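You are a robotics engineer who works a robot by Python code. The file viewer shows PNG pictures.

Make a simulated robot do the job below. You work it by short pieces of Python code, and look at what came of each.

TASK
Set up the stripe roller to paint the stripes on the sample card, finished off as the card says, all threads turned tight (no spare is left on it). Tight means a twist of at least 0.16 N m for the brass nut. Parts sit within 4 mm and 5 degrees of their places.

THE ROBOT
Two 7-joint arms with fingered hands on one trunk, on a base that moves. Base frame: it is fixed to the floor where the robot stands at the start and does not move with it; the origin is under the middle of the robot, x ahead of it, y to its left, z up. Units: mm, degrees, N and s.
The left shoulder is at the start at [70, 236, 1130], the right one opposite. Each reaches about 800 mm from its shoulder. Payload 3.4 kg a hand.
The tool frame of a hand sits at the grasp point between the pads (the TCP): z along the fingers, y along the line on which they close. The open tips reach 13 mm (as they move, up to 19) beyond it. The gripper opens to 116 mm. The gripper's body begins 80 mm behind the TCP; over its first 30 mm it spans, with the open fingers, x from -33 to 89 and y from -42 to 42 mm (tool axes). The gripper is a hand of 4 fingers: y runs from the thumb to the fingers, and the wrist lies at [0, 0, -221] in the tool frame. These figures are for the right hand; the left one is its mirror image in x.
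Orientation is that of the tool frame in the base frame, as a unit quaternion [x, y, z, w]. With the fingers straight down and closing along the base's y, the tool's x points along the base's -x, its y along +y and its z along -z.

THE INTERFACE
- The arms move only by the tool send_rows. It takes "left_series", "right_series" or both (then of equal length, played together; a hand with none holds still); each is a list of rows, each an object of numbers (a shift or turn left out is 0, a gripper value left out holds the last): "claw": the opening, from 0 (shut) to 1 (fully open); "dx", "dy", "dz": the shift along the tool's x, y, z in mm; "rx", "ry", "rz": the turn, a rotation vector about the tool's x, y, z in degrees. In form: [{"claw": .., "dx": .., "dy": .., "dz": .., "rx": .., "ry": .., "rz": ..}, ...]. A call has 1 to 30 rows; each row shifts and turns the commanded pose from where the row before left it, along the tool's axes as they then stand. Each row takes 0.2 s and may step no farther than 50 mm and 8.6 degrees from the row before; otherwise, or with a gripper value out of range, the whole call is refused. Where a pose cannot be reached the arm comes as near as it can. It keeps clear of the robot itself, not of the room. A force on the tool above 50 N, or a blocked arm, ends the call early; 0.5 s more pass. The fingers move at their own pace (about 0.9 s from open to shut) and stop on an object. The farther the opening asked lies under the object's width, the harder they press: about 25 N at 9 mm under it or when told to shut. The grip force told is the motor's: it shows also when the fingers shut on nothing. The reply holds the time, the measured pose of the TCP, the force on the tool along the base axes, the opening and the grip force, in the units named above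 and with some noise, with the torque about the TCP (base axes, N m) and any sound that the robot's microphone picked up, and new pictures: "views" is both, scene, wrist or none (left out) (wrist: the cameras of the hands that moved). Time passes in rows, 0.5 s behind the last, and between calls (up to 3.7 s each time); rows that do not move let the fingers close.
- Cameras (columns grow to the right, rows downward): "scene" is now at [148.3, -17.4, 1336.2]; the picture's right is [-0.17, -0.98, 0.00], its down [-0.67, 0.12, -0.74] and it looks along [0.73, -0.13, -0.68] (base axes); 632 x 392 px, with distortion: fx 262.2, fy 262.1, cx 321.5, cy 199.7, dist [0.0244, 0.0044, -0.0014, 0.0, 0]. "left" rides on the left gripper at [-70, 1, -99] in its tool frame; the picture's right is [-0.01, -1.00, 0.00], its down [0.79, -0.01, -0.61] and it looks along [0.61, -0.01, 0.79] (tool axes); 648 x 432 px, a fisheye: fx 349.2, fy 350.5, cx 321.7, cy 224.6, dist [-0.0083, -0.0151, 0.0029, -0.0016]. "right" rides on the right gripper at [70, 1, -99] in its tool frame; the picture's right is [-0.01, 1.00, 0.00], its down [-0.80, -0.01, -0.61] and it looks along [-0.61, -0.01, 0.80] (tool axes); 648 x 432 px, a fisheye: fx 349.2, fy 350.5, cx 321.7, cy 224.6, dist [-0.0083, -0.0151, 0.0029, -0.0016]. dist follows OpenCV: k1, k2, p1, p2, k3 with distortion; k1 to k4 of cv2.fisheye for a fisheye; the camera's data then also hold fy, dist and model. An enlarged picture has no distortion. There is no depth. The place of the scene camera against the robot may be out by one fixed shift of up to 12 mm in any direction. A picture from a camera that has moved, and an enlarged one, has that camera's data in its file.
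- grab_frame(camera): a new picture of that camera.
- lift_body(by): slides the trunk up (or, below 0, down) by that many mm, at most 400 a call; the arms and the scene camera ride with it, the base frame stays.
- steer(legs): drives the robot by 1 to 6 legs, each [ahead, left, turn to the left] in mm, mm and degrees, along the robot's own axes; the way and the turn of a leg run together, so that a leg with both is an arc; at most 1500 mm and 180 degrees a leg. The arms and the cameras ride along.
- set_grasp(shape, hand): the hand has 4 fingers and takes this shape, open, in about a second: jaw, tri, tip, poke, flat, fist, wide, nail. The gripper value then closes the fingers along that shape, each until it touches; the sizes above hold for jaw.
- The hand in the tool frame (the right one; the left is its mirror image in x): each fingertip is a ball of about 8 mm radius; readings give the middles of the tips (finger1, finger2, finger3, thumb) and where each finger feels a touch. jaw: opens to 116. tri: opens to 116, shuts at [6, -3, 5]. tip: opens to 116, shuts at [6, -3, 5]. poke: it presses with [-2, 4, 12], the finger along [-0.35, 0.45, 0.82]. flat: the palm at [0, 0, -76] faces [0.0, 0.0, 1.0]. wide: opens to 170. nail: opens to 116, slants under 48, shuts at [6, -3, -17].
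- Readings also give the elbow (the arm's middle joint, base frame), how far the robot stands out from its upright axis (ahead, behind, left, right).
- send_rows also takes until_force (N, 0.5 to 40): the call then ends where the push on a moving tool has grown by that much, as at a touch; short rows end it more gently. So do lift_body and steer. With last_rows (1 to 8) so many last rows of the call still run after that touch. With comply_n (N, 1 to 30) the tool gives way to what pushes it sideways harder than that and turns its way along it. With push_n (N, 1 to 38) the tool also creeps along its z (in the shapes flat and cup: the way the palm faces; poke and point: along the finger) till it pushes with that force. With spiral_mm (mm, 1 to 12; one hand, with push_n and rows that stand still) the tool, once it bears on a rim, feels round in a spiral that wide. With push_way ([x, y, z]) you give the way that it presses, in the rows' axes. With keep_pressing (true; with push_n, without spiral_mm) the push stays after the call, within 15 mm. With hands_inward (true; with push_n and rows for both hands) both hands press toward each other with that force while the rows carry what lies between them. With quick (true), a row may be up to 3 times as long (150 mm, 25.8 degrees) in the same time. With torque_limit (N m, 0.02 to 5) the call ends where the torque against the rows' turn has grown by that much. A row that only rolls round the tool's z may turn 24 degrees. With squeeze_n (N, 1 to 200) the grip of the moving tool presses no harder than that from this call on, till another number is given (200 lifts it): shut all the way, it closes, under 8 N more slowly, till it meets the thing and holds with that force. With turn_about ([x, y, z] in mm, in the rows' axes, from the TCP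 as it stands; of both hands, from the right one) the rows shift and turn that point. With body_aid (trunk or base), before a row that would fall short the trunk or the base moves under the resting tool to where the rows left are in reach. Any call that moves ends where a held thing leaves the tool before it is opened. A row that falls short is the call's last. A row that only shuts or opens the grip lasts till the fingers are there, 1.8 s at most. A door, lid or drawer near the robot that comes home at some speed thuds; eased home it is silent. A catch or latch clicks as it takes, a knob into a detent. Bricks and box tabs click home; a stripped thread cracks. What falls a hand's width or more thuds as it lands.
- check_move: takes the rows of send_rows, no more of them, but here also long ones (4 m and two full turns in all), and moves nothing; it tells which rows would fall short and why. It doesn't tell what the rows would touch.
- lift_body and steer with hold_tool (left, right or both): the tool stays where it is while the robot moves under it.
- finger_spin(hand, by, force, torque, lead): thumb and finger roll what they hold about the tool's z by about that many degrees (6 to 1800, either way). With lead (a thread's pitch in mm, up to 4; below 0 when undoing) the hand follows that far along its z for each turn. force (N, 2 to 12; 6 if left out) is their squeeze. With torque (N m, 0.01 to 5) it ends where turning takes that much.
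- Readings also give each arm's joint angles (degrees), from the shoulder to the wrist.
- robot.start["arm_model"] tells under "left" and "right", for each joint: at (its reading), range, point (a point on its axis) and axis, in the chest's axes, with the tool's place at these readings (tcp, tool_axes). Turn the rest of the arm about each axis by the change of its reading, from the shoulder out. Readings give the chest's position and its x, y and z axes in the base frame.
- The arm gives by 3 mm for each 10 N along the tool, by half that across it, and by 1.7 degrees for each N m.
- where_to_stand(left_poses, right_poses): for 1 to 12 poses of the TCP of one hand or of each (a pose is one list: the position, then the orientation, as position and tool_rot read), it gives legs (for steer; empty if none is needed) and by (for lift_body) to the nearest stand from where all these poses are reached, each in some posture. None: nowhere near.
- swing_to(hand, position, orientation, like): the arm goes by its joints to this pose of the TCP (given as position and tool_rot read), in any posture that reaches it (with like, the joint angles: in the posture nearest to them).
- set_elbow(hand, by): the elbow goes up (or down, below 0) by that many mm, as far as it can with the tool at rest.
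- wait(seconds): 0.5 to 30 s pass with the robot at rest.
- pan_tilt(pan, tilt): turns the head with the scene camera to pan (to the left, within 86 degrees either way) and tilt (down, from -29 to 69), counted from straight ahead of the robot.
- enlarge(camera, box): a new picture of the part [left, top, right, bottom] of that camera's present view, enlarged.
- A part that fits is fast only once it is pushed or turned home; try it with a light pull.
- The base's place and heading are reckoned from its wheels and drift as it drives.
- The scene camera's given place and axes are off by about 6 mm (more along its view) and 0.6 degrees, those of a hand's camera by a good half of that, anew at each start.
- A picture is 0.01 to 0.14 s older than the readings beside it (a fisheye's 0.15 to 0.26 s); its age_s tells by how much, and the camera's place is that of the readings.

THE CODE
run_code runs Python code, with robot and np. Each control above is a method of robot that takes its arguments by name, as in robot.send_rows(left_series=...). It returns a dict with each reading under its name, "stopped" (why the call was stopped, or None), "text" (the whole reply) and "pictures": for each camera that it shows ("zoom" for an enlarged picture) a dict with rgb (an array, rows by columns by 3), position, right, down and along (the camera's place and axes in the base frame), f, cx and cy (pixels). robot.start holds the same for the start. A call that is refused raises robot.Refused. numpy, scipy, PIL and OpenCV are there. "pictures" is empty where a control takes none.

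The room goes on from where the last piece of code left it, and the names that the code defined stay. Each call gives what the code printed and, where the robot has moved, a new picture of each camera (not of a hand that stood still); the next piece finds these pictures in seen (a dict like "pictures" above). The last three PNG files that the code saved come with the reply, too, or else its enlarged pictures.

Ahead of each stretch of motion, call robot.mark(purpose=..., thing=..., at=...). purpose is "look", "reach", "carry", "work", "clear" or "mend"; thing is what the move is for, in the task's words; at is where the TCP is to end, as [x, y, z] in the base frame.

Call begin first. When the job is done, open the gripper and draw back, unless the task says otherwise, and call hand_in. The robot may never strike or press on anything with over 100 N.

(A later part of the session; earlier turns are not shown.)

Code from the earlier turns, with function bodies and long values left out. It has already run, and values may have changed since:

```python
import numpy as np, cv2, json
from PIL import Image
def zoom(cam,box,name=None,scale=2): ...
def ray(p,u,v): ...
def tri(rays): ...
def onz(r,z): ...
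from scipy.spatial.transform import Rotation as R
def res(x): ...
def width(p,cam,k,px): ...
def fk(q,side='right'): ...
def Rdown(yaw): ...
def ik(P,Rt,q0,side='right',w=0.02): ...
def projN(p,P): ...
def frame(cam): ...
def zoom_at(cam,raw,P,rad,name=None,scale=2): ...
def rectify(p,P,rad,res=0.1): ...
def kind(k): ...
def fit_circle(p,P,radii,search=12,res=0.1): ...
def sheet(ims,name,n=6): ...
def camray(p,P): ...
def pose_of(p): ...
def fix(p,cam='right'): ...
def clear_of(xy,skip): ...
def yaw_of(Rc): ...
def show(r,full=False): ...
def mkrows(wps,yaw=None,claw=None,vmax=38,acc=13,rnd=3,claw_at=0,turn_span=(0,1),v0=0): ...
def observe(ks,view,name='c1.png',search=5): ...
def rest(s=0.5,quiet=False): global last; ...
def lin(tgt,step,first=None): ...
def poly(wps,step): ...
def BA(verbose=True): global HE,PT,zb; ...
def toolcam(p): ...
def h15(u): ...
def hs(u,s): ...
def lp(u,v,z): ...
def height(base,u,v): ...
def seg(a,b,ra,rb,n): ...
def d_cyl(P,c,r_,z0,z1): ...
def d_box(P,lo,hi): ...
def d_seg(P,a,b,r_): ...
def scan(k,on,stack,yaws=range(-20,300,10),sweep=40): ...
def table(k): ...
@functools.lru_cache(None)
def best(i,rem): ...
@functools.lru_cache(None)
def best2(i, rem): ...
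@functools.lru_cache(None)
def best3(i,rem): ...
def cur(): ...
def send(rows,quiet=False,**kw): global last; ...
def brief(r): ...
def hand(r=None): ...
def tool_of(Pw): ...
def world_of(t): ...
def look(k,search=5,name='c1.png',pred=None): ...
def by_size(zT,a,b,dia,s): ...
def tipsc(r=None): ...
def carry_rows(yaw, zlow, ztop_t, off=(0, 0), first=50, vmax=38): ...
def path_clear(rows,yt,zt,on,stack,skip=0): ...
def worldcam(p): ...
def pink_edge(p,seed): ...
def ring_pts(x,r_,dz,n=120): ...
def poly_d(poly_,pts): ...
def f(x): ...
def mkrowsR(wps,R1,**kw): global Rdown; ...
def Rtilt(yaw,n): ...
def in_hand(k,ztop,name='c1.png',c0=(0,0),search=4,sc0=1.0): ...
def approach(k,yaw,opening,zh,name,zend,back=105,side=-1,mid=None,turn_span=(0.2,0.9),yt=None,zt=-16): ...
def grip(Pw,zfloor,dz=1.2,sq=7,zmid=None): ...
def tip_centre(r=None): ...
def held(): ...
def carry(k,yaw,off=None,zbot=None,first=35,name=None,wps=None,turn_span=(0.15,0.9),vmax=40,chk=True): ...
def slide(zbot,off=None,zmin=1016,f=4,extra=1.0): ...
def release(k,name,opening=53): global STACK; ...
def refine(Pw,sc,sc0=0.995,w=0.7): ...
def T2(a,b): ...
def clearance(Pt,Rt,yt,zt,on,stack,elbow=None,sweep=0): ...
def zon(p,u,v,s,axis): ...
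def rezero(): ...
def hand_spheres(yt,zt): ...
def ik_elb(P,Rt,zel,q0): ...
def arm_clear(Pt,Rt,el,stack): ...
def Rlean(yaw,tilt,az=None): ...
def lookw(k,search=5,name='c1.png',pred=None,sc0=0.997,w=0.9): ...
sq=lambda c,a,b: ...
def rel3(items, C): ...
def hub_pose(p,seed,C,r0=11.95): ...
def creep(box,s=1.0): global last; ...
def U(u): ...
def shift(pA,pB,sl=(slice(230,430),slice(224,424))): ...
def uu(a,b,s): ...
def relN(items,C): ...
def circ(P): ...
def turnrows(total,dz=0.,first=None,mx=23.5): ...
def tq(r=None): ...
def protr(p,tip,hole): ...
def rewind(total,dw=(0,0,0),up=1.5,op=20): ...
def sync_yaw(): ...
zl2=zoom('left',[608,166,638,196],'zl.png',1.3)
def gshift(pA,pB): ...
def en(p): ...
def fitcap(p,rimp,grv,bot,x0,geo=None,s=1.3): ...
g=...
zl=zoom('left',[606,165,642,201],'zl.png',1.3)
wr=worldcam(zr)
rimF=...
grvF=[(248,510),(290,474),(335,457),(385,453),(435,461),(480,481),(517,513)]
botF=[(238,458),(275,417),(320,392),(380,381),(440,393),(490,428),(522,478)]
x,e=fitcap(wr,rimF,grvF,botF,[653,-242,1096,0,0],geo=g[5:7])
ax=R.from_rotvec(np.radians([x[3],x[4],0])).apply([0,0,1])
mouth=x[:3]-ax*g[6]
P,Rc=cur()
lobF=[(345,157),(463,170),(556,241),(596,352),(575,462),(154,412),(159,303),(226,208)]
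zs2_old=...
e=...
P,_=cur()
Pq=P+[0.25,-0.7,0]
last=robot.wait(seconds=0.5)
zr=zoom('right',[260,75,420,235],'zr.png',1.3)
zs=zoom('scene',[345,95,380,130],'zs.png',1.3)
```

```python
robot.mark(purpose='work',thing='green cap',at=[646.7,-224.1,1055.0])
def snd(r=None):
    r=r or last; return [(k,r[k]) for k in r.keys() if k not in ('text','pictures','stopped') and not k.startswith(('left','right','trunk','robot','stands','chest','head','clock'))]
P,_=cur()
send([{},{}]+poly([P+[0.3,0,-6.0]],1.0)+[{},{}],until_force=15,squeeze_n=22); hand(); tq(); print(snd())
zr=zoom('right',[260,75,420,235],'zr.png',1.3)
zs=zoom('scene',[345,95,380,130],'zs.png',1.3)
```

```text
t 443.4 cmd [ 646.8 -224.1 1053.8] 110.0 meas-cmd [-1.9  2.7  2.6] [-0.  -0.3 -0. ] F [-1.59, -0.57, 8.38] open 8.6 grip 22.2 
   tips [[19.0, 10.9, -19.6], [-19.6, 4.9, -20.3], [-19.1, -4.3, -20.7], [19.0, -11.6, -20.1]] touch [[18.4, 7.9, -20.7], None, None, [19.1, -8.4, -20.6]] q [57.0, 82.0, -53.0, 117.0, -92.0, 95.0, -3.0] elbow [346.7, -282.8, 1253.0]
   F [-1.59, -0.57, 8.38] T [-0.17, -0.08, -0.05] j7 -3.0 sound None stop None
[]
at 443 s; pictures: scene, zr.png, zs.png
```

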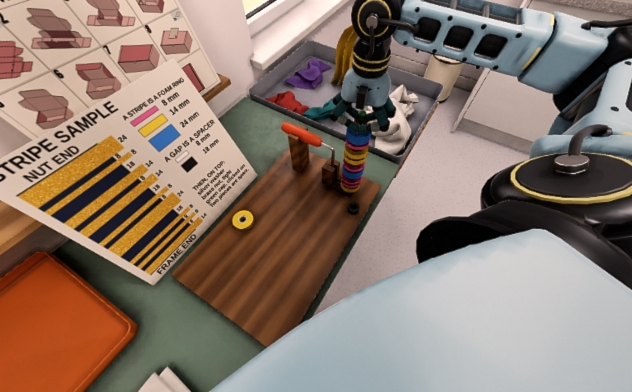

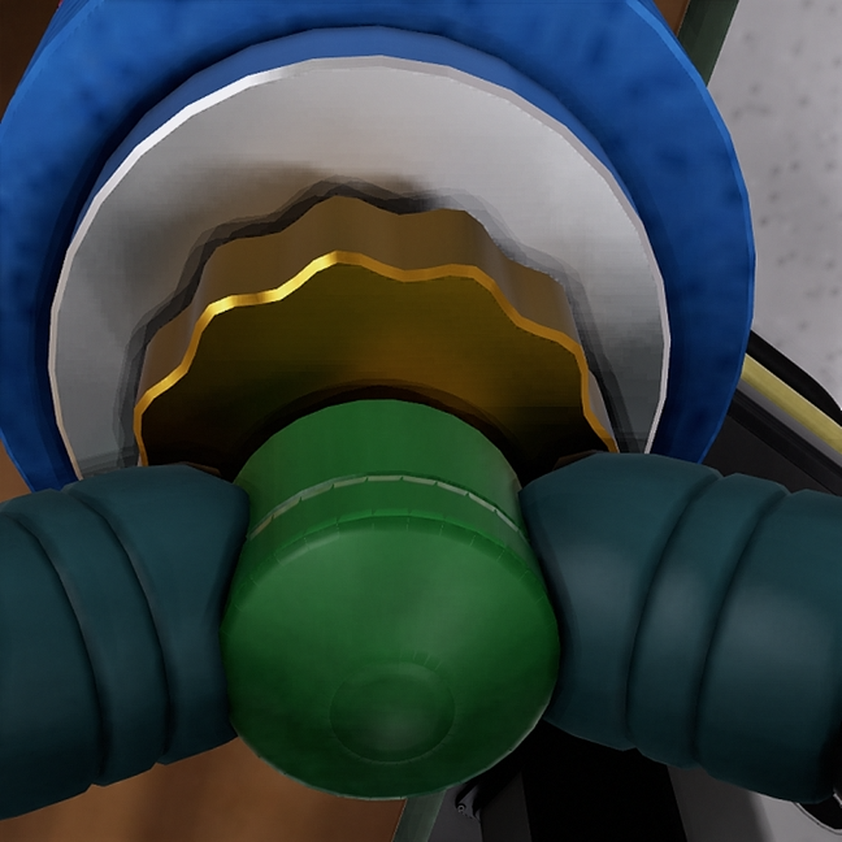

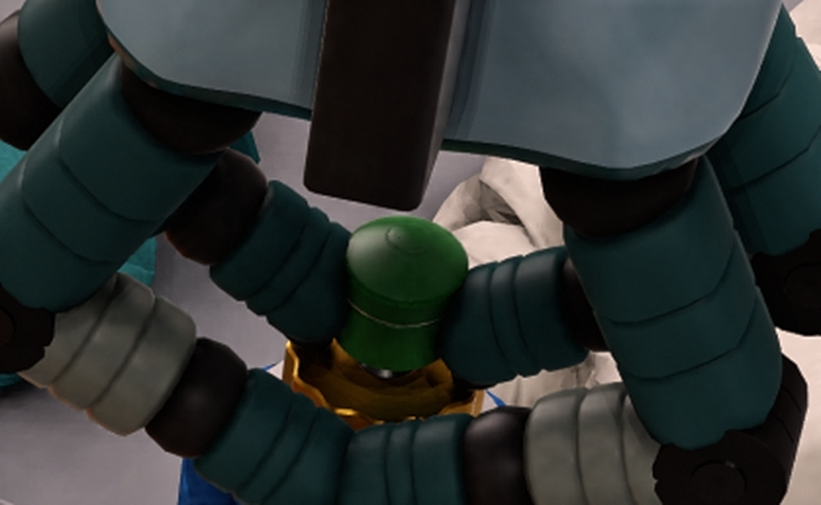

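```python
P,_=cur()
send(poly([P+[-0.5,0,-4.5]],1.5)+[{},{}],until_force=14); hand(); tq(); print(snd())
zr=zoom('right',[260,75,420,235],'zr.png',1.3)
zs=zoom('scene',[345,95,380,130],'zs.png',1.3)
```

```text
t 444.8 cmd [ 646.3 -224.1 1049.3] 110.0 meas-cmd [-2.1  1.4  5.3] [-0.1 -0.6 -0. ] F [-0.97, -0.08, 13.15] open 8.6 grip 22.3 
    {'heard': 'snap'}
   tips [[18.8, 10.5, -20.5], [-19.6, 4.9, -20.3], [-19.1, -4.3, -20.7], [19.0, -11.6, -20.1]] touch [[19.1, 7.5, -19.4], None, None, [18.5, -9.9, -19.6]] q [56.0, 82.0, -54.0, 117.0, -93.0, 94.0, -3.0] elbow [346.7, -282.8, 1253.0]
   F [-0.97, -0.08, 13.15] T [-0.24, -0.09, -0.02] j7 -3.0 sound None stop None
[('heard', 'snap')]
at 445 s; pictures: scene, zr.png, zs.png
```

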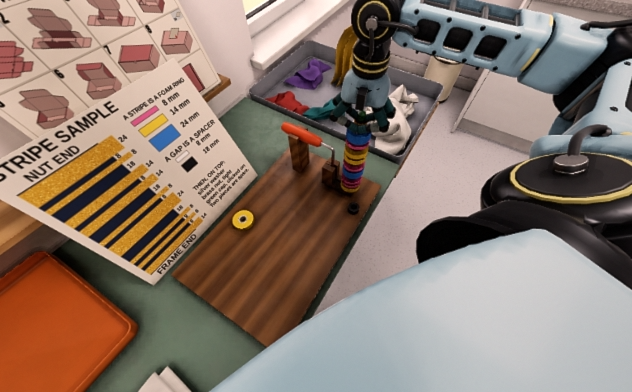

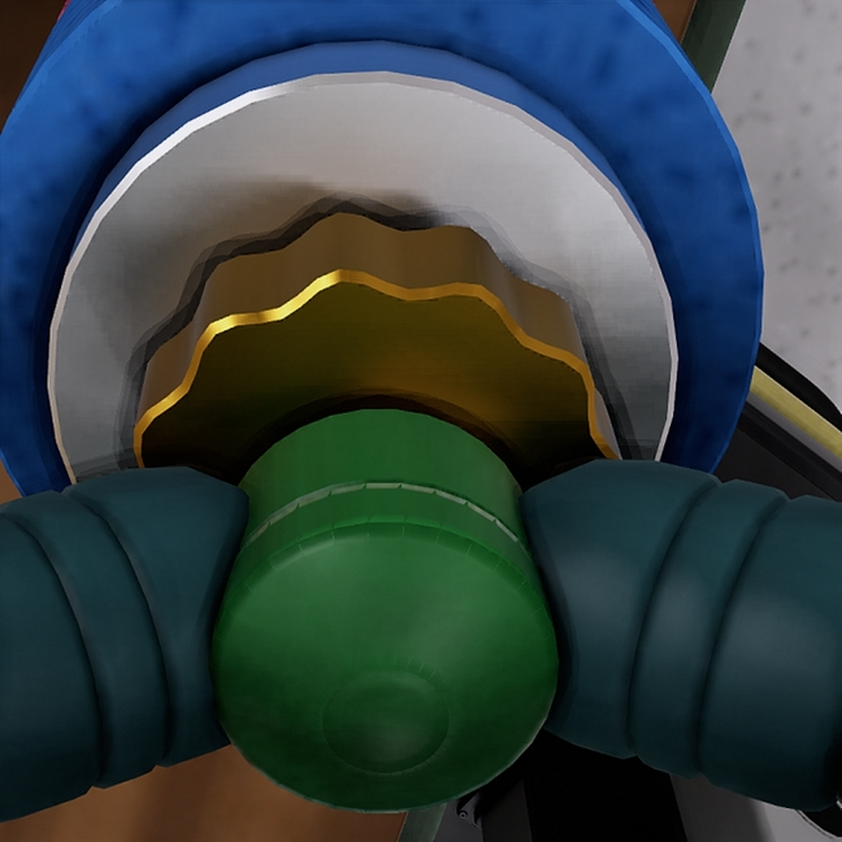

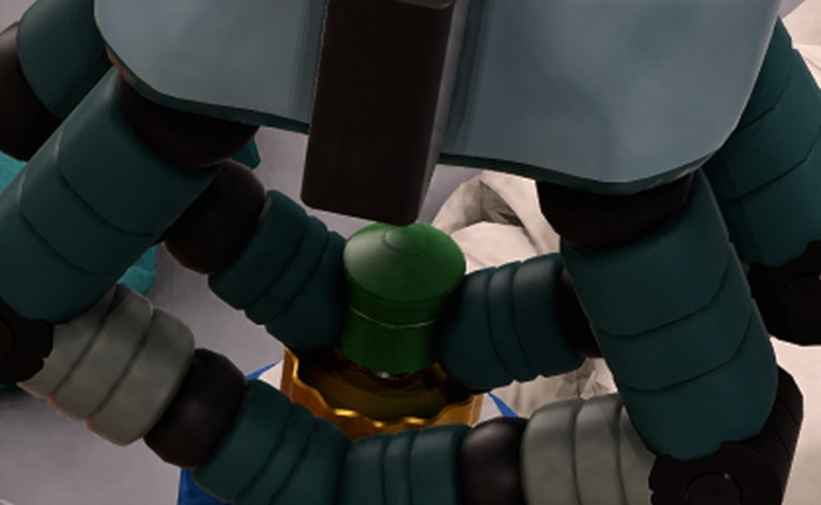

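```python
P,_=cur()
send(poly([P+[-0.3,0,6.0]],2)+[{},{},{}]); hand(); tq(); print(snd())
Fz=last['right_mean force'][2]
if Fz>-1.5:
    d=float(np.clip((Fz+2.2)*0.45,0.6,2.5)); P,_=cur()
    send(poly([P+[0,0,d]],1)+[{},{},{}]); hand(); tq(); print(snd())
zr=zoom('right',[260,75,420,235],'zr.png',1.3)
zs=zoom('scene',[345,95,380,130],'zs.png',1.3)
```

```text
t 446.4 cmd [ 646.  -224.1 1055.3] 110.0 meas-cmd [-1.   2.5  1.1] [ 0.  -0.2 -0. ] F [-0.53, 0.13, 5.94] open 8.7 grip 22.2 
   tips [[18.8, 10.5, -20.5], [-19.6, 4.9, -20.3], [-19.1, -4.3, -20.7], [19.1, -12.8, -20.0]] touch [[19.3, 7.8, -20.2], None, None, [19.3, -9.9, -19.5]] q [56.0, 82.0, -53.0, 117.0, -92.0, 95.0, -3.0] elbow [346.7, -282.8, 1253.0]
   F [-0.53, 0.13, 5.94] T [-0.07, 0.0, 0.0] j7 -3.1 sound None stop None
[]
t 447.7 cmd [ 646.  -224.1 1057.8] 110.0 meas-cmd [-2.8  1.8 -0.8] [ 0.3 -0.2 -0. ] F [0.37, -0.31, 0.97] open 8.1 grip 22.0 
   tips [[18.8, 10.5, -20.5], [-19.6, 4.9, -20.3], [-19.1, -4.3, -20.7], [19.1, -12.8, -20.0]] touch [[19.2, 6.6, -20.3], None, None, [19.1, -10.3, -20.4]] q [56.0, 82.0, -53.0, 117.0, -92.0, 95.0, -3.0] elbow [344.0, -280.1, 1255.7]
   F [0.37, -0.31, 0.97] T [-0.02, -0.01, -0.01] j7 -3.1 sound None stop None
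[]
at 448 s; pictures: scene, zr.png, zs.png
```

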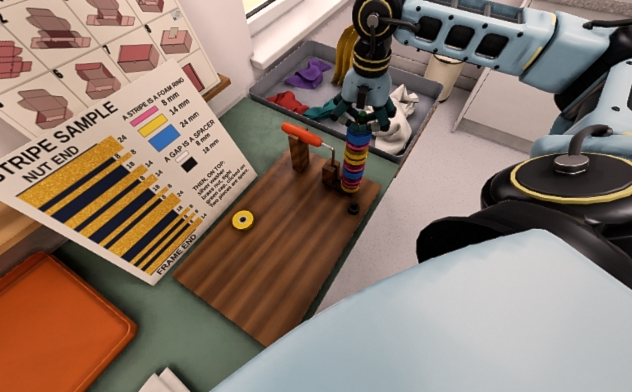

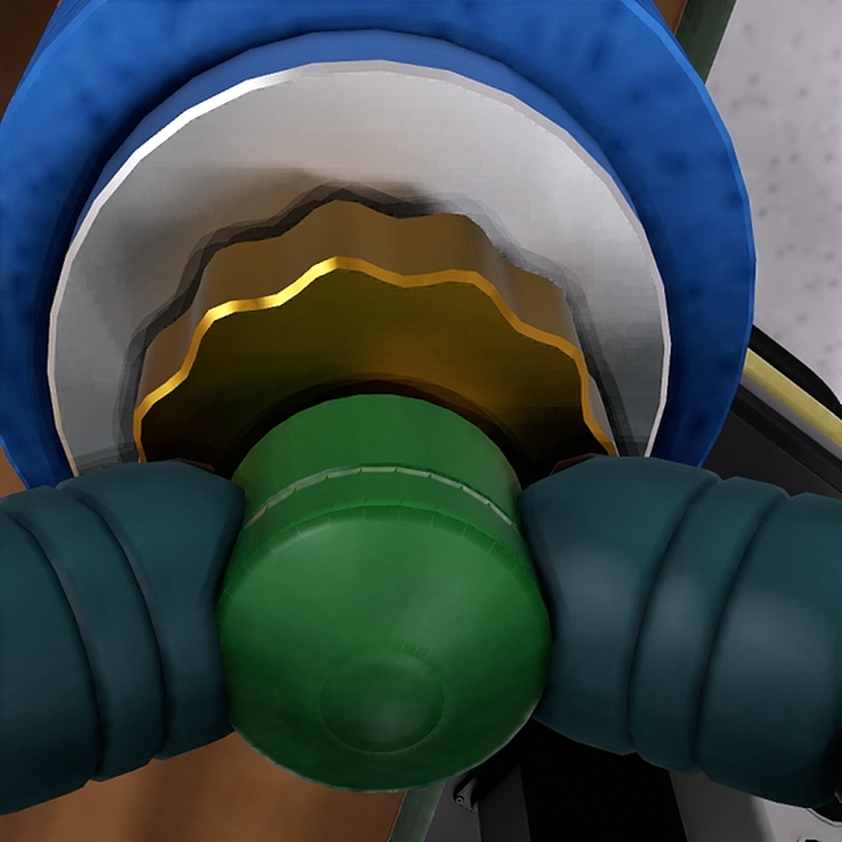

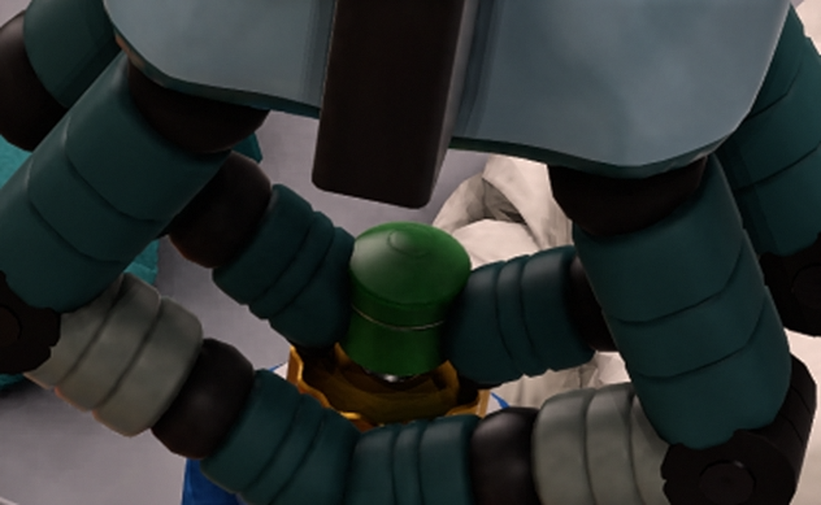

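```python
P,_=cur()
send(poly([P+[0,0,2.2]],1.1)+[{},{},{}]); hand(); tq(); print(snd())
zr=zoom('right',[260,75,420,235],'zr.png',1.3)
zs=zoom('scene',[345,95,380,130],'zs.png',1.3)
```

```text
t 448.8 cmd [ 646.  -224.1 1060. ] 110.0 meas-cmd [-1.7  3.7 -1.6] [ 0.5 -0.1 -0.2] F [0.2, -0.24, -2.16] open 8.1 grip 22.3 
   tips [[19.0, 11.6, -19.2], [-19.6, 4.9, -20.3], [-19.1, -4.3, -20.7], [19.2, -12.6, -19.4]] touch [[20.0, 6.3, -20.6], None, None, [18.8, -9.9, -20.9]] q [57.0, 82.0, -53.0, 117.0, -92.0, 95.0, -3.0] elbow [346.1, -281.7, 1254.2]
   F [0.2, -0.24, -2.16] T [0.04, 0.04, -0.01] j7 -3.0 sound None stop None
[]
at 449 s; pictures: scene, zr.png, zs.png
```

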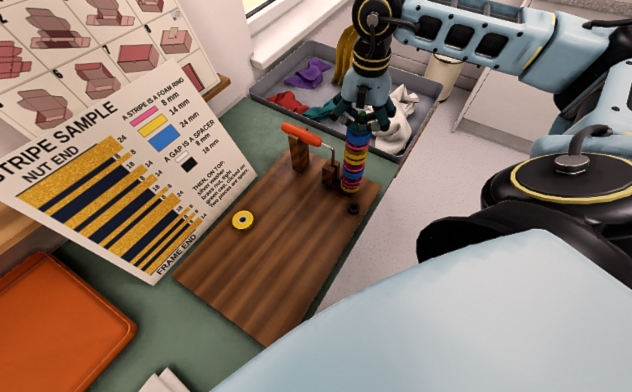

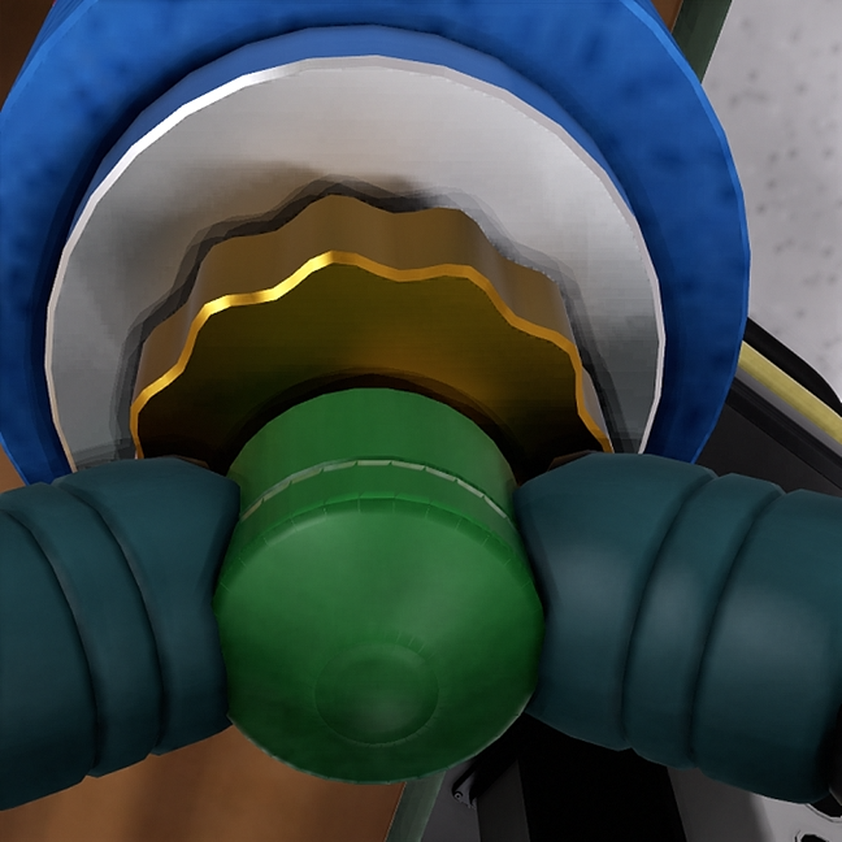

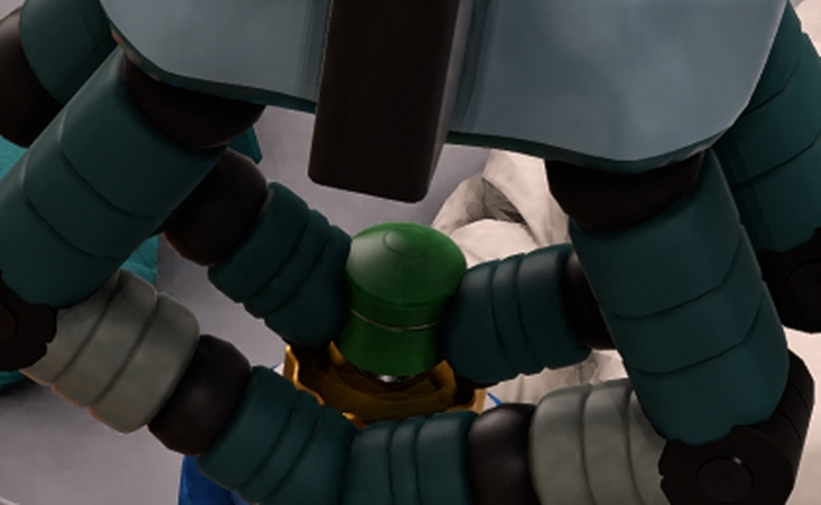

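```python
Pe=[560.,-170.,1200.]
robot.mark(purpose='clear',thing='green cap',at=Pe)
P,_=cur()
rows=mkrows([[P[0],P[1],1135],Pe],vmax=32,acc=9,claw=1.0,claw_at=0.4)
print(len(rows),robot.check_move(right_series=rows)['text'][:80])
send([dict(claw=34/116)]+rows+[{},{}],squeeze_n=200); hand(); print(snd())
zs=zoom('scene',[310,95,410,215],'zs.png',1.5)
zl=zoom('left',[535,85,648,205],'zl.png',1.5)
pr=frame('right'); Image.fromarray(pr['rgb']).resize((1296,864),Image.LANCZOS).save('r.png')
```

```text
10 every row is in reach
right fingertips at the last pose, as now bent (base frame
t 452.4 cmd [ 560. -170. 1200.] 110.0 meas-cmd [-1.3  2.1 -1.4] [ 0.2 -0.3 -0.2] F [-0.27, 0.22, 0.11] open 115.8 grip 0.1 
   tips [[19.5, 65.4, 5.1], [-18.9, 66.0, 4.6], [-19.3, -65.7, 5.4], [18.8, -66.1, 5.6]] touch None q [70.0, 91.0, -38.0, 131.0, -66.0, 113.0, 9.0] elbow [303.8, -275.9, 1291.6]
[]
at 452 s; pictures: scene, right, zs.png, zl.png, r.png
```

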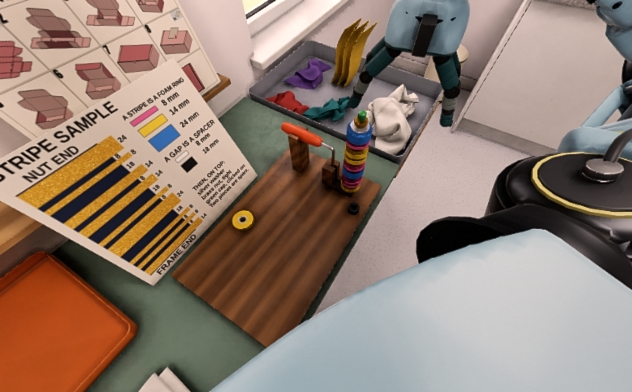

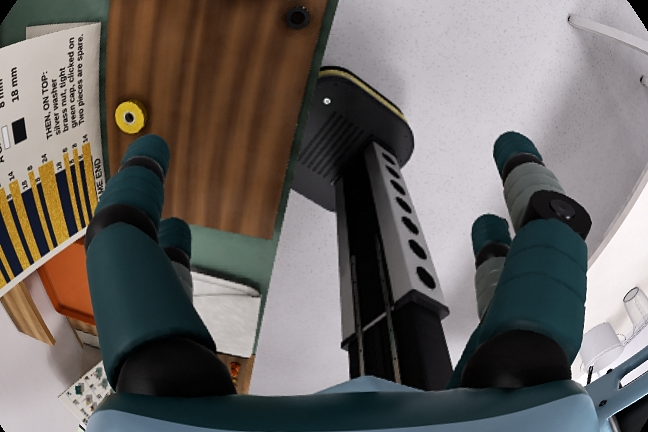

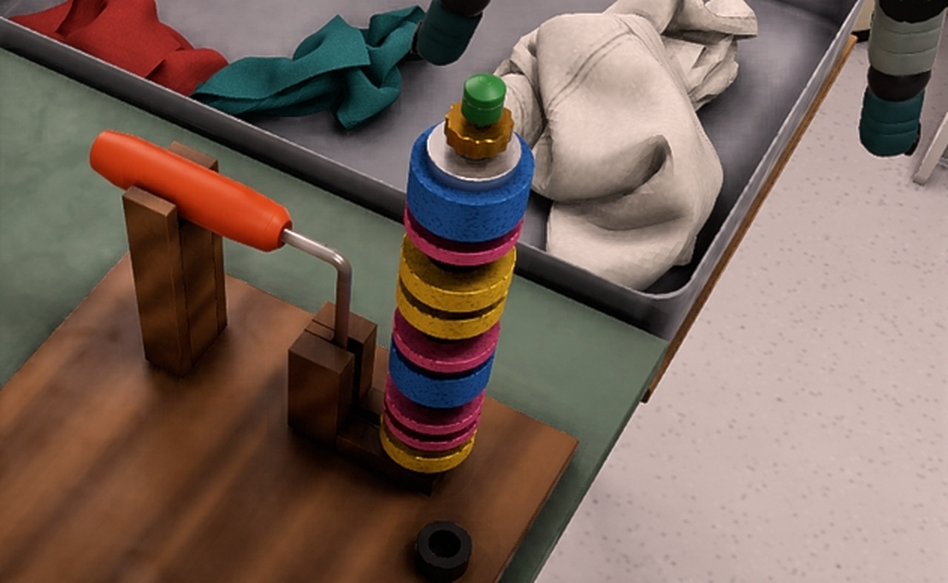

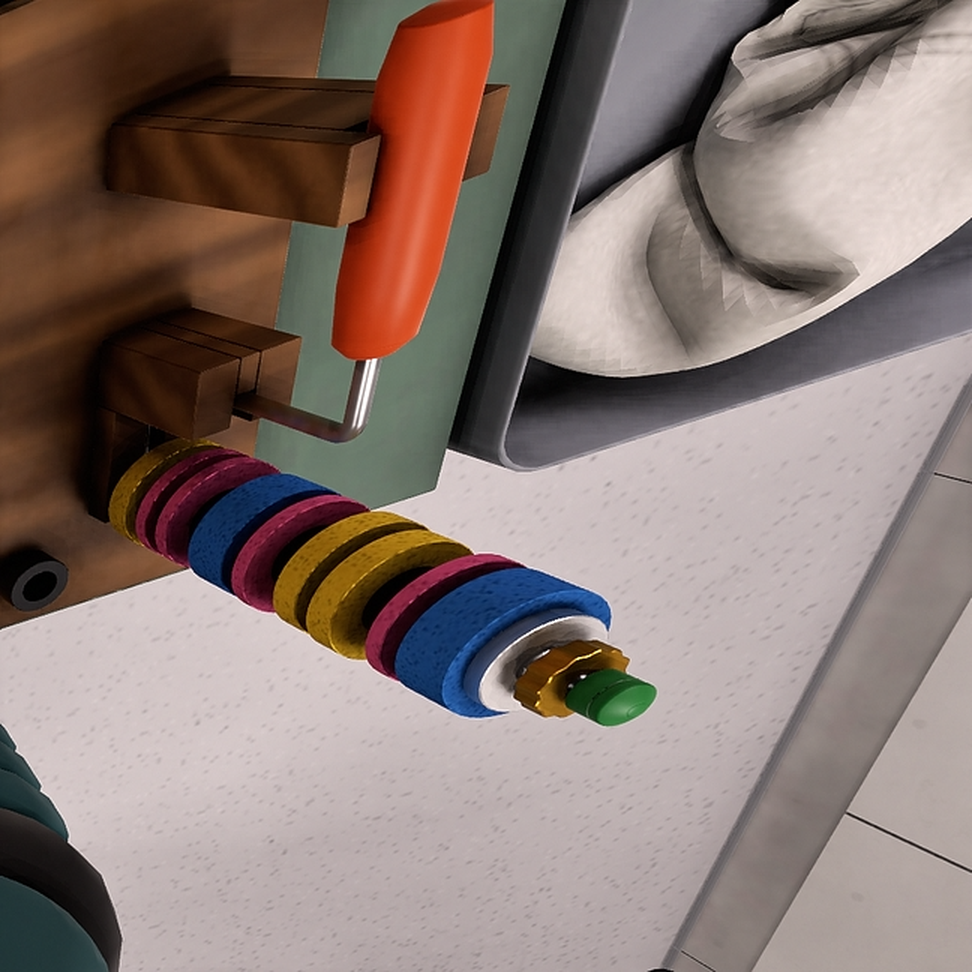

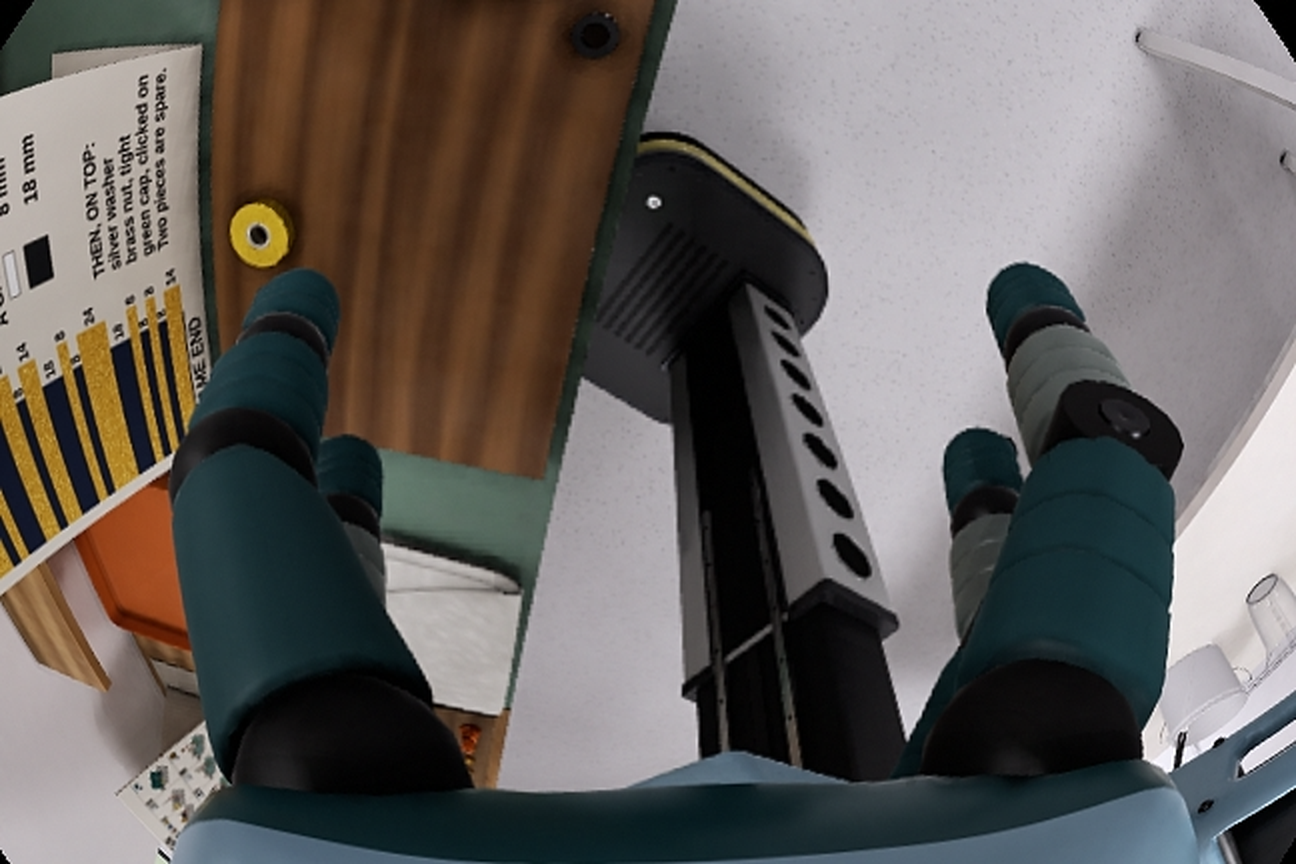

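```python
zl=zoom('left',[608,166,640,198],'zl.png',1.3)
zs=zoom('scene',[343,103,378,135],'zs.png',1.3)
zc=zoom('scene',[0,55,260,290],'zc.png',1.6)
```

```text
at 452 s; pictures: zl.png, zs.png, zc.png
```

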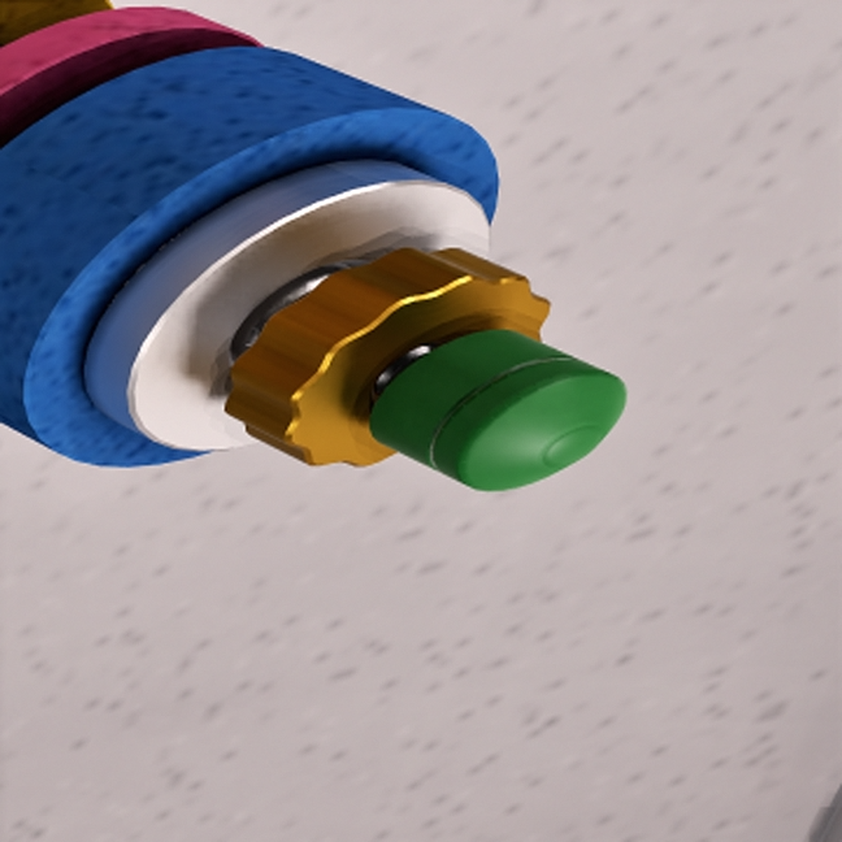

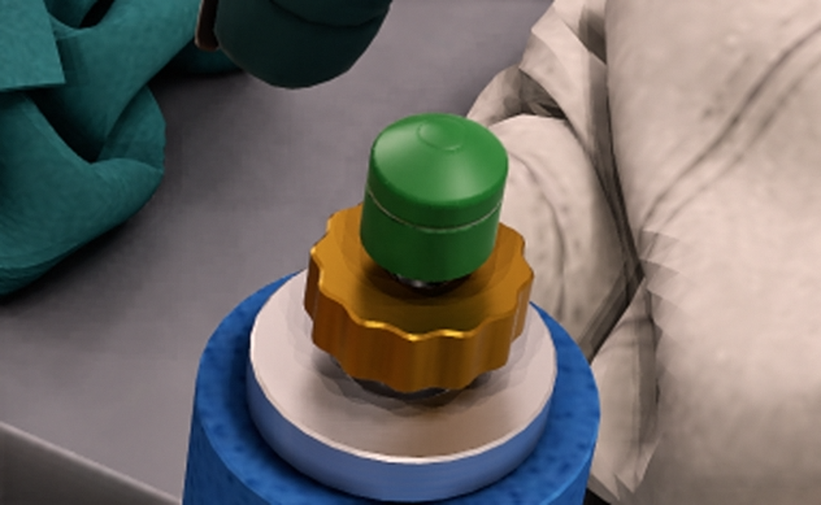

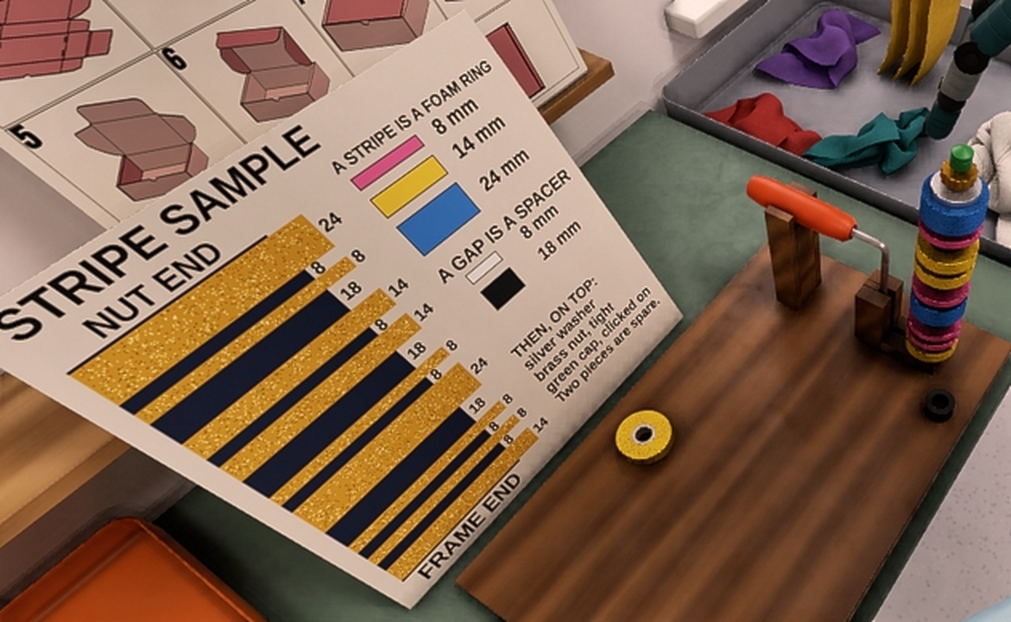

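Request:
hand_in()

```text
Handed in.
```

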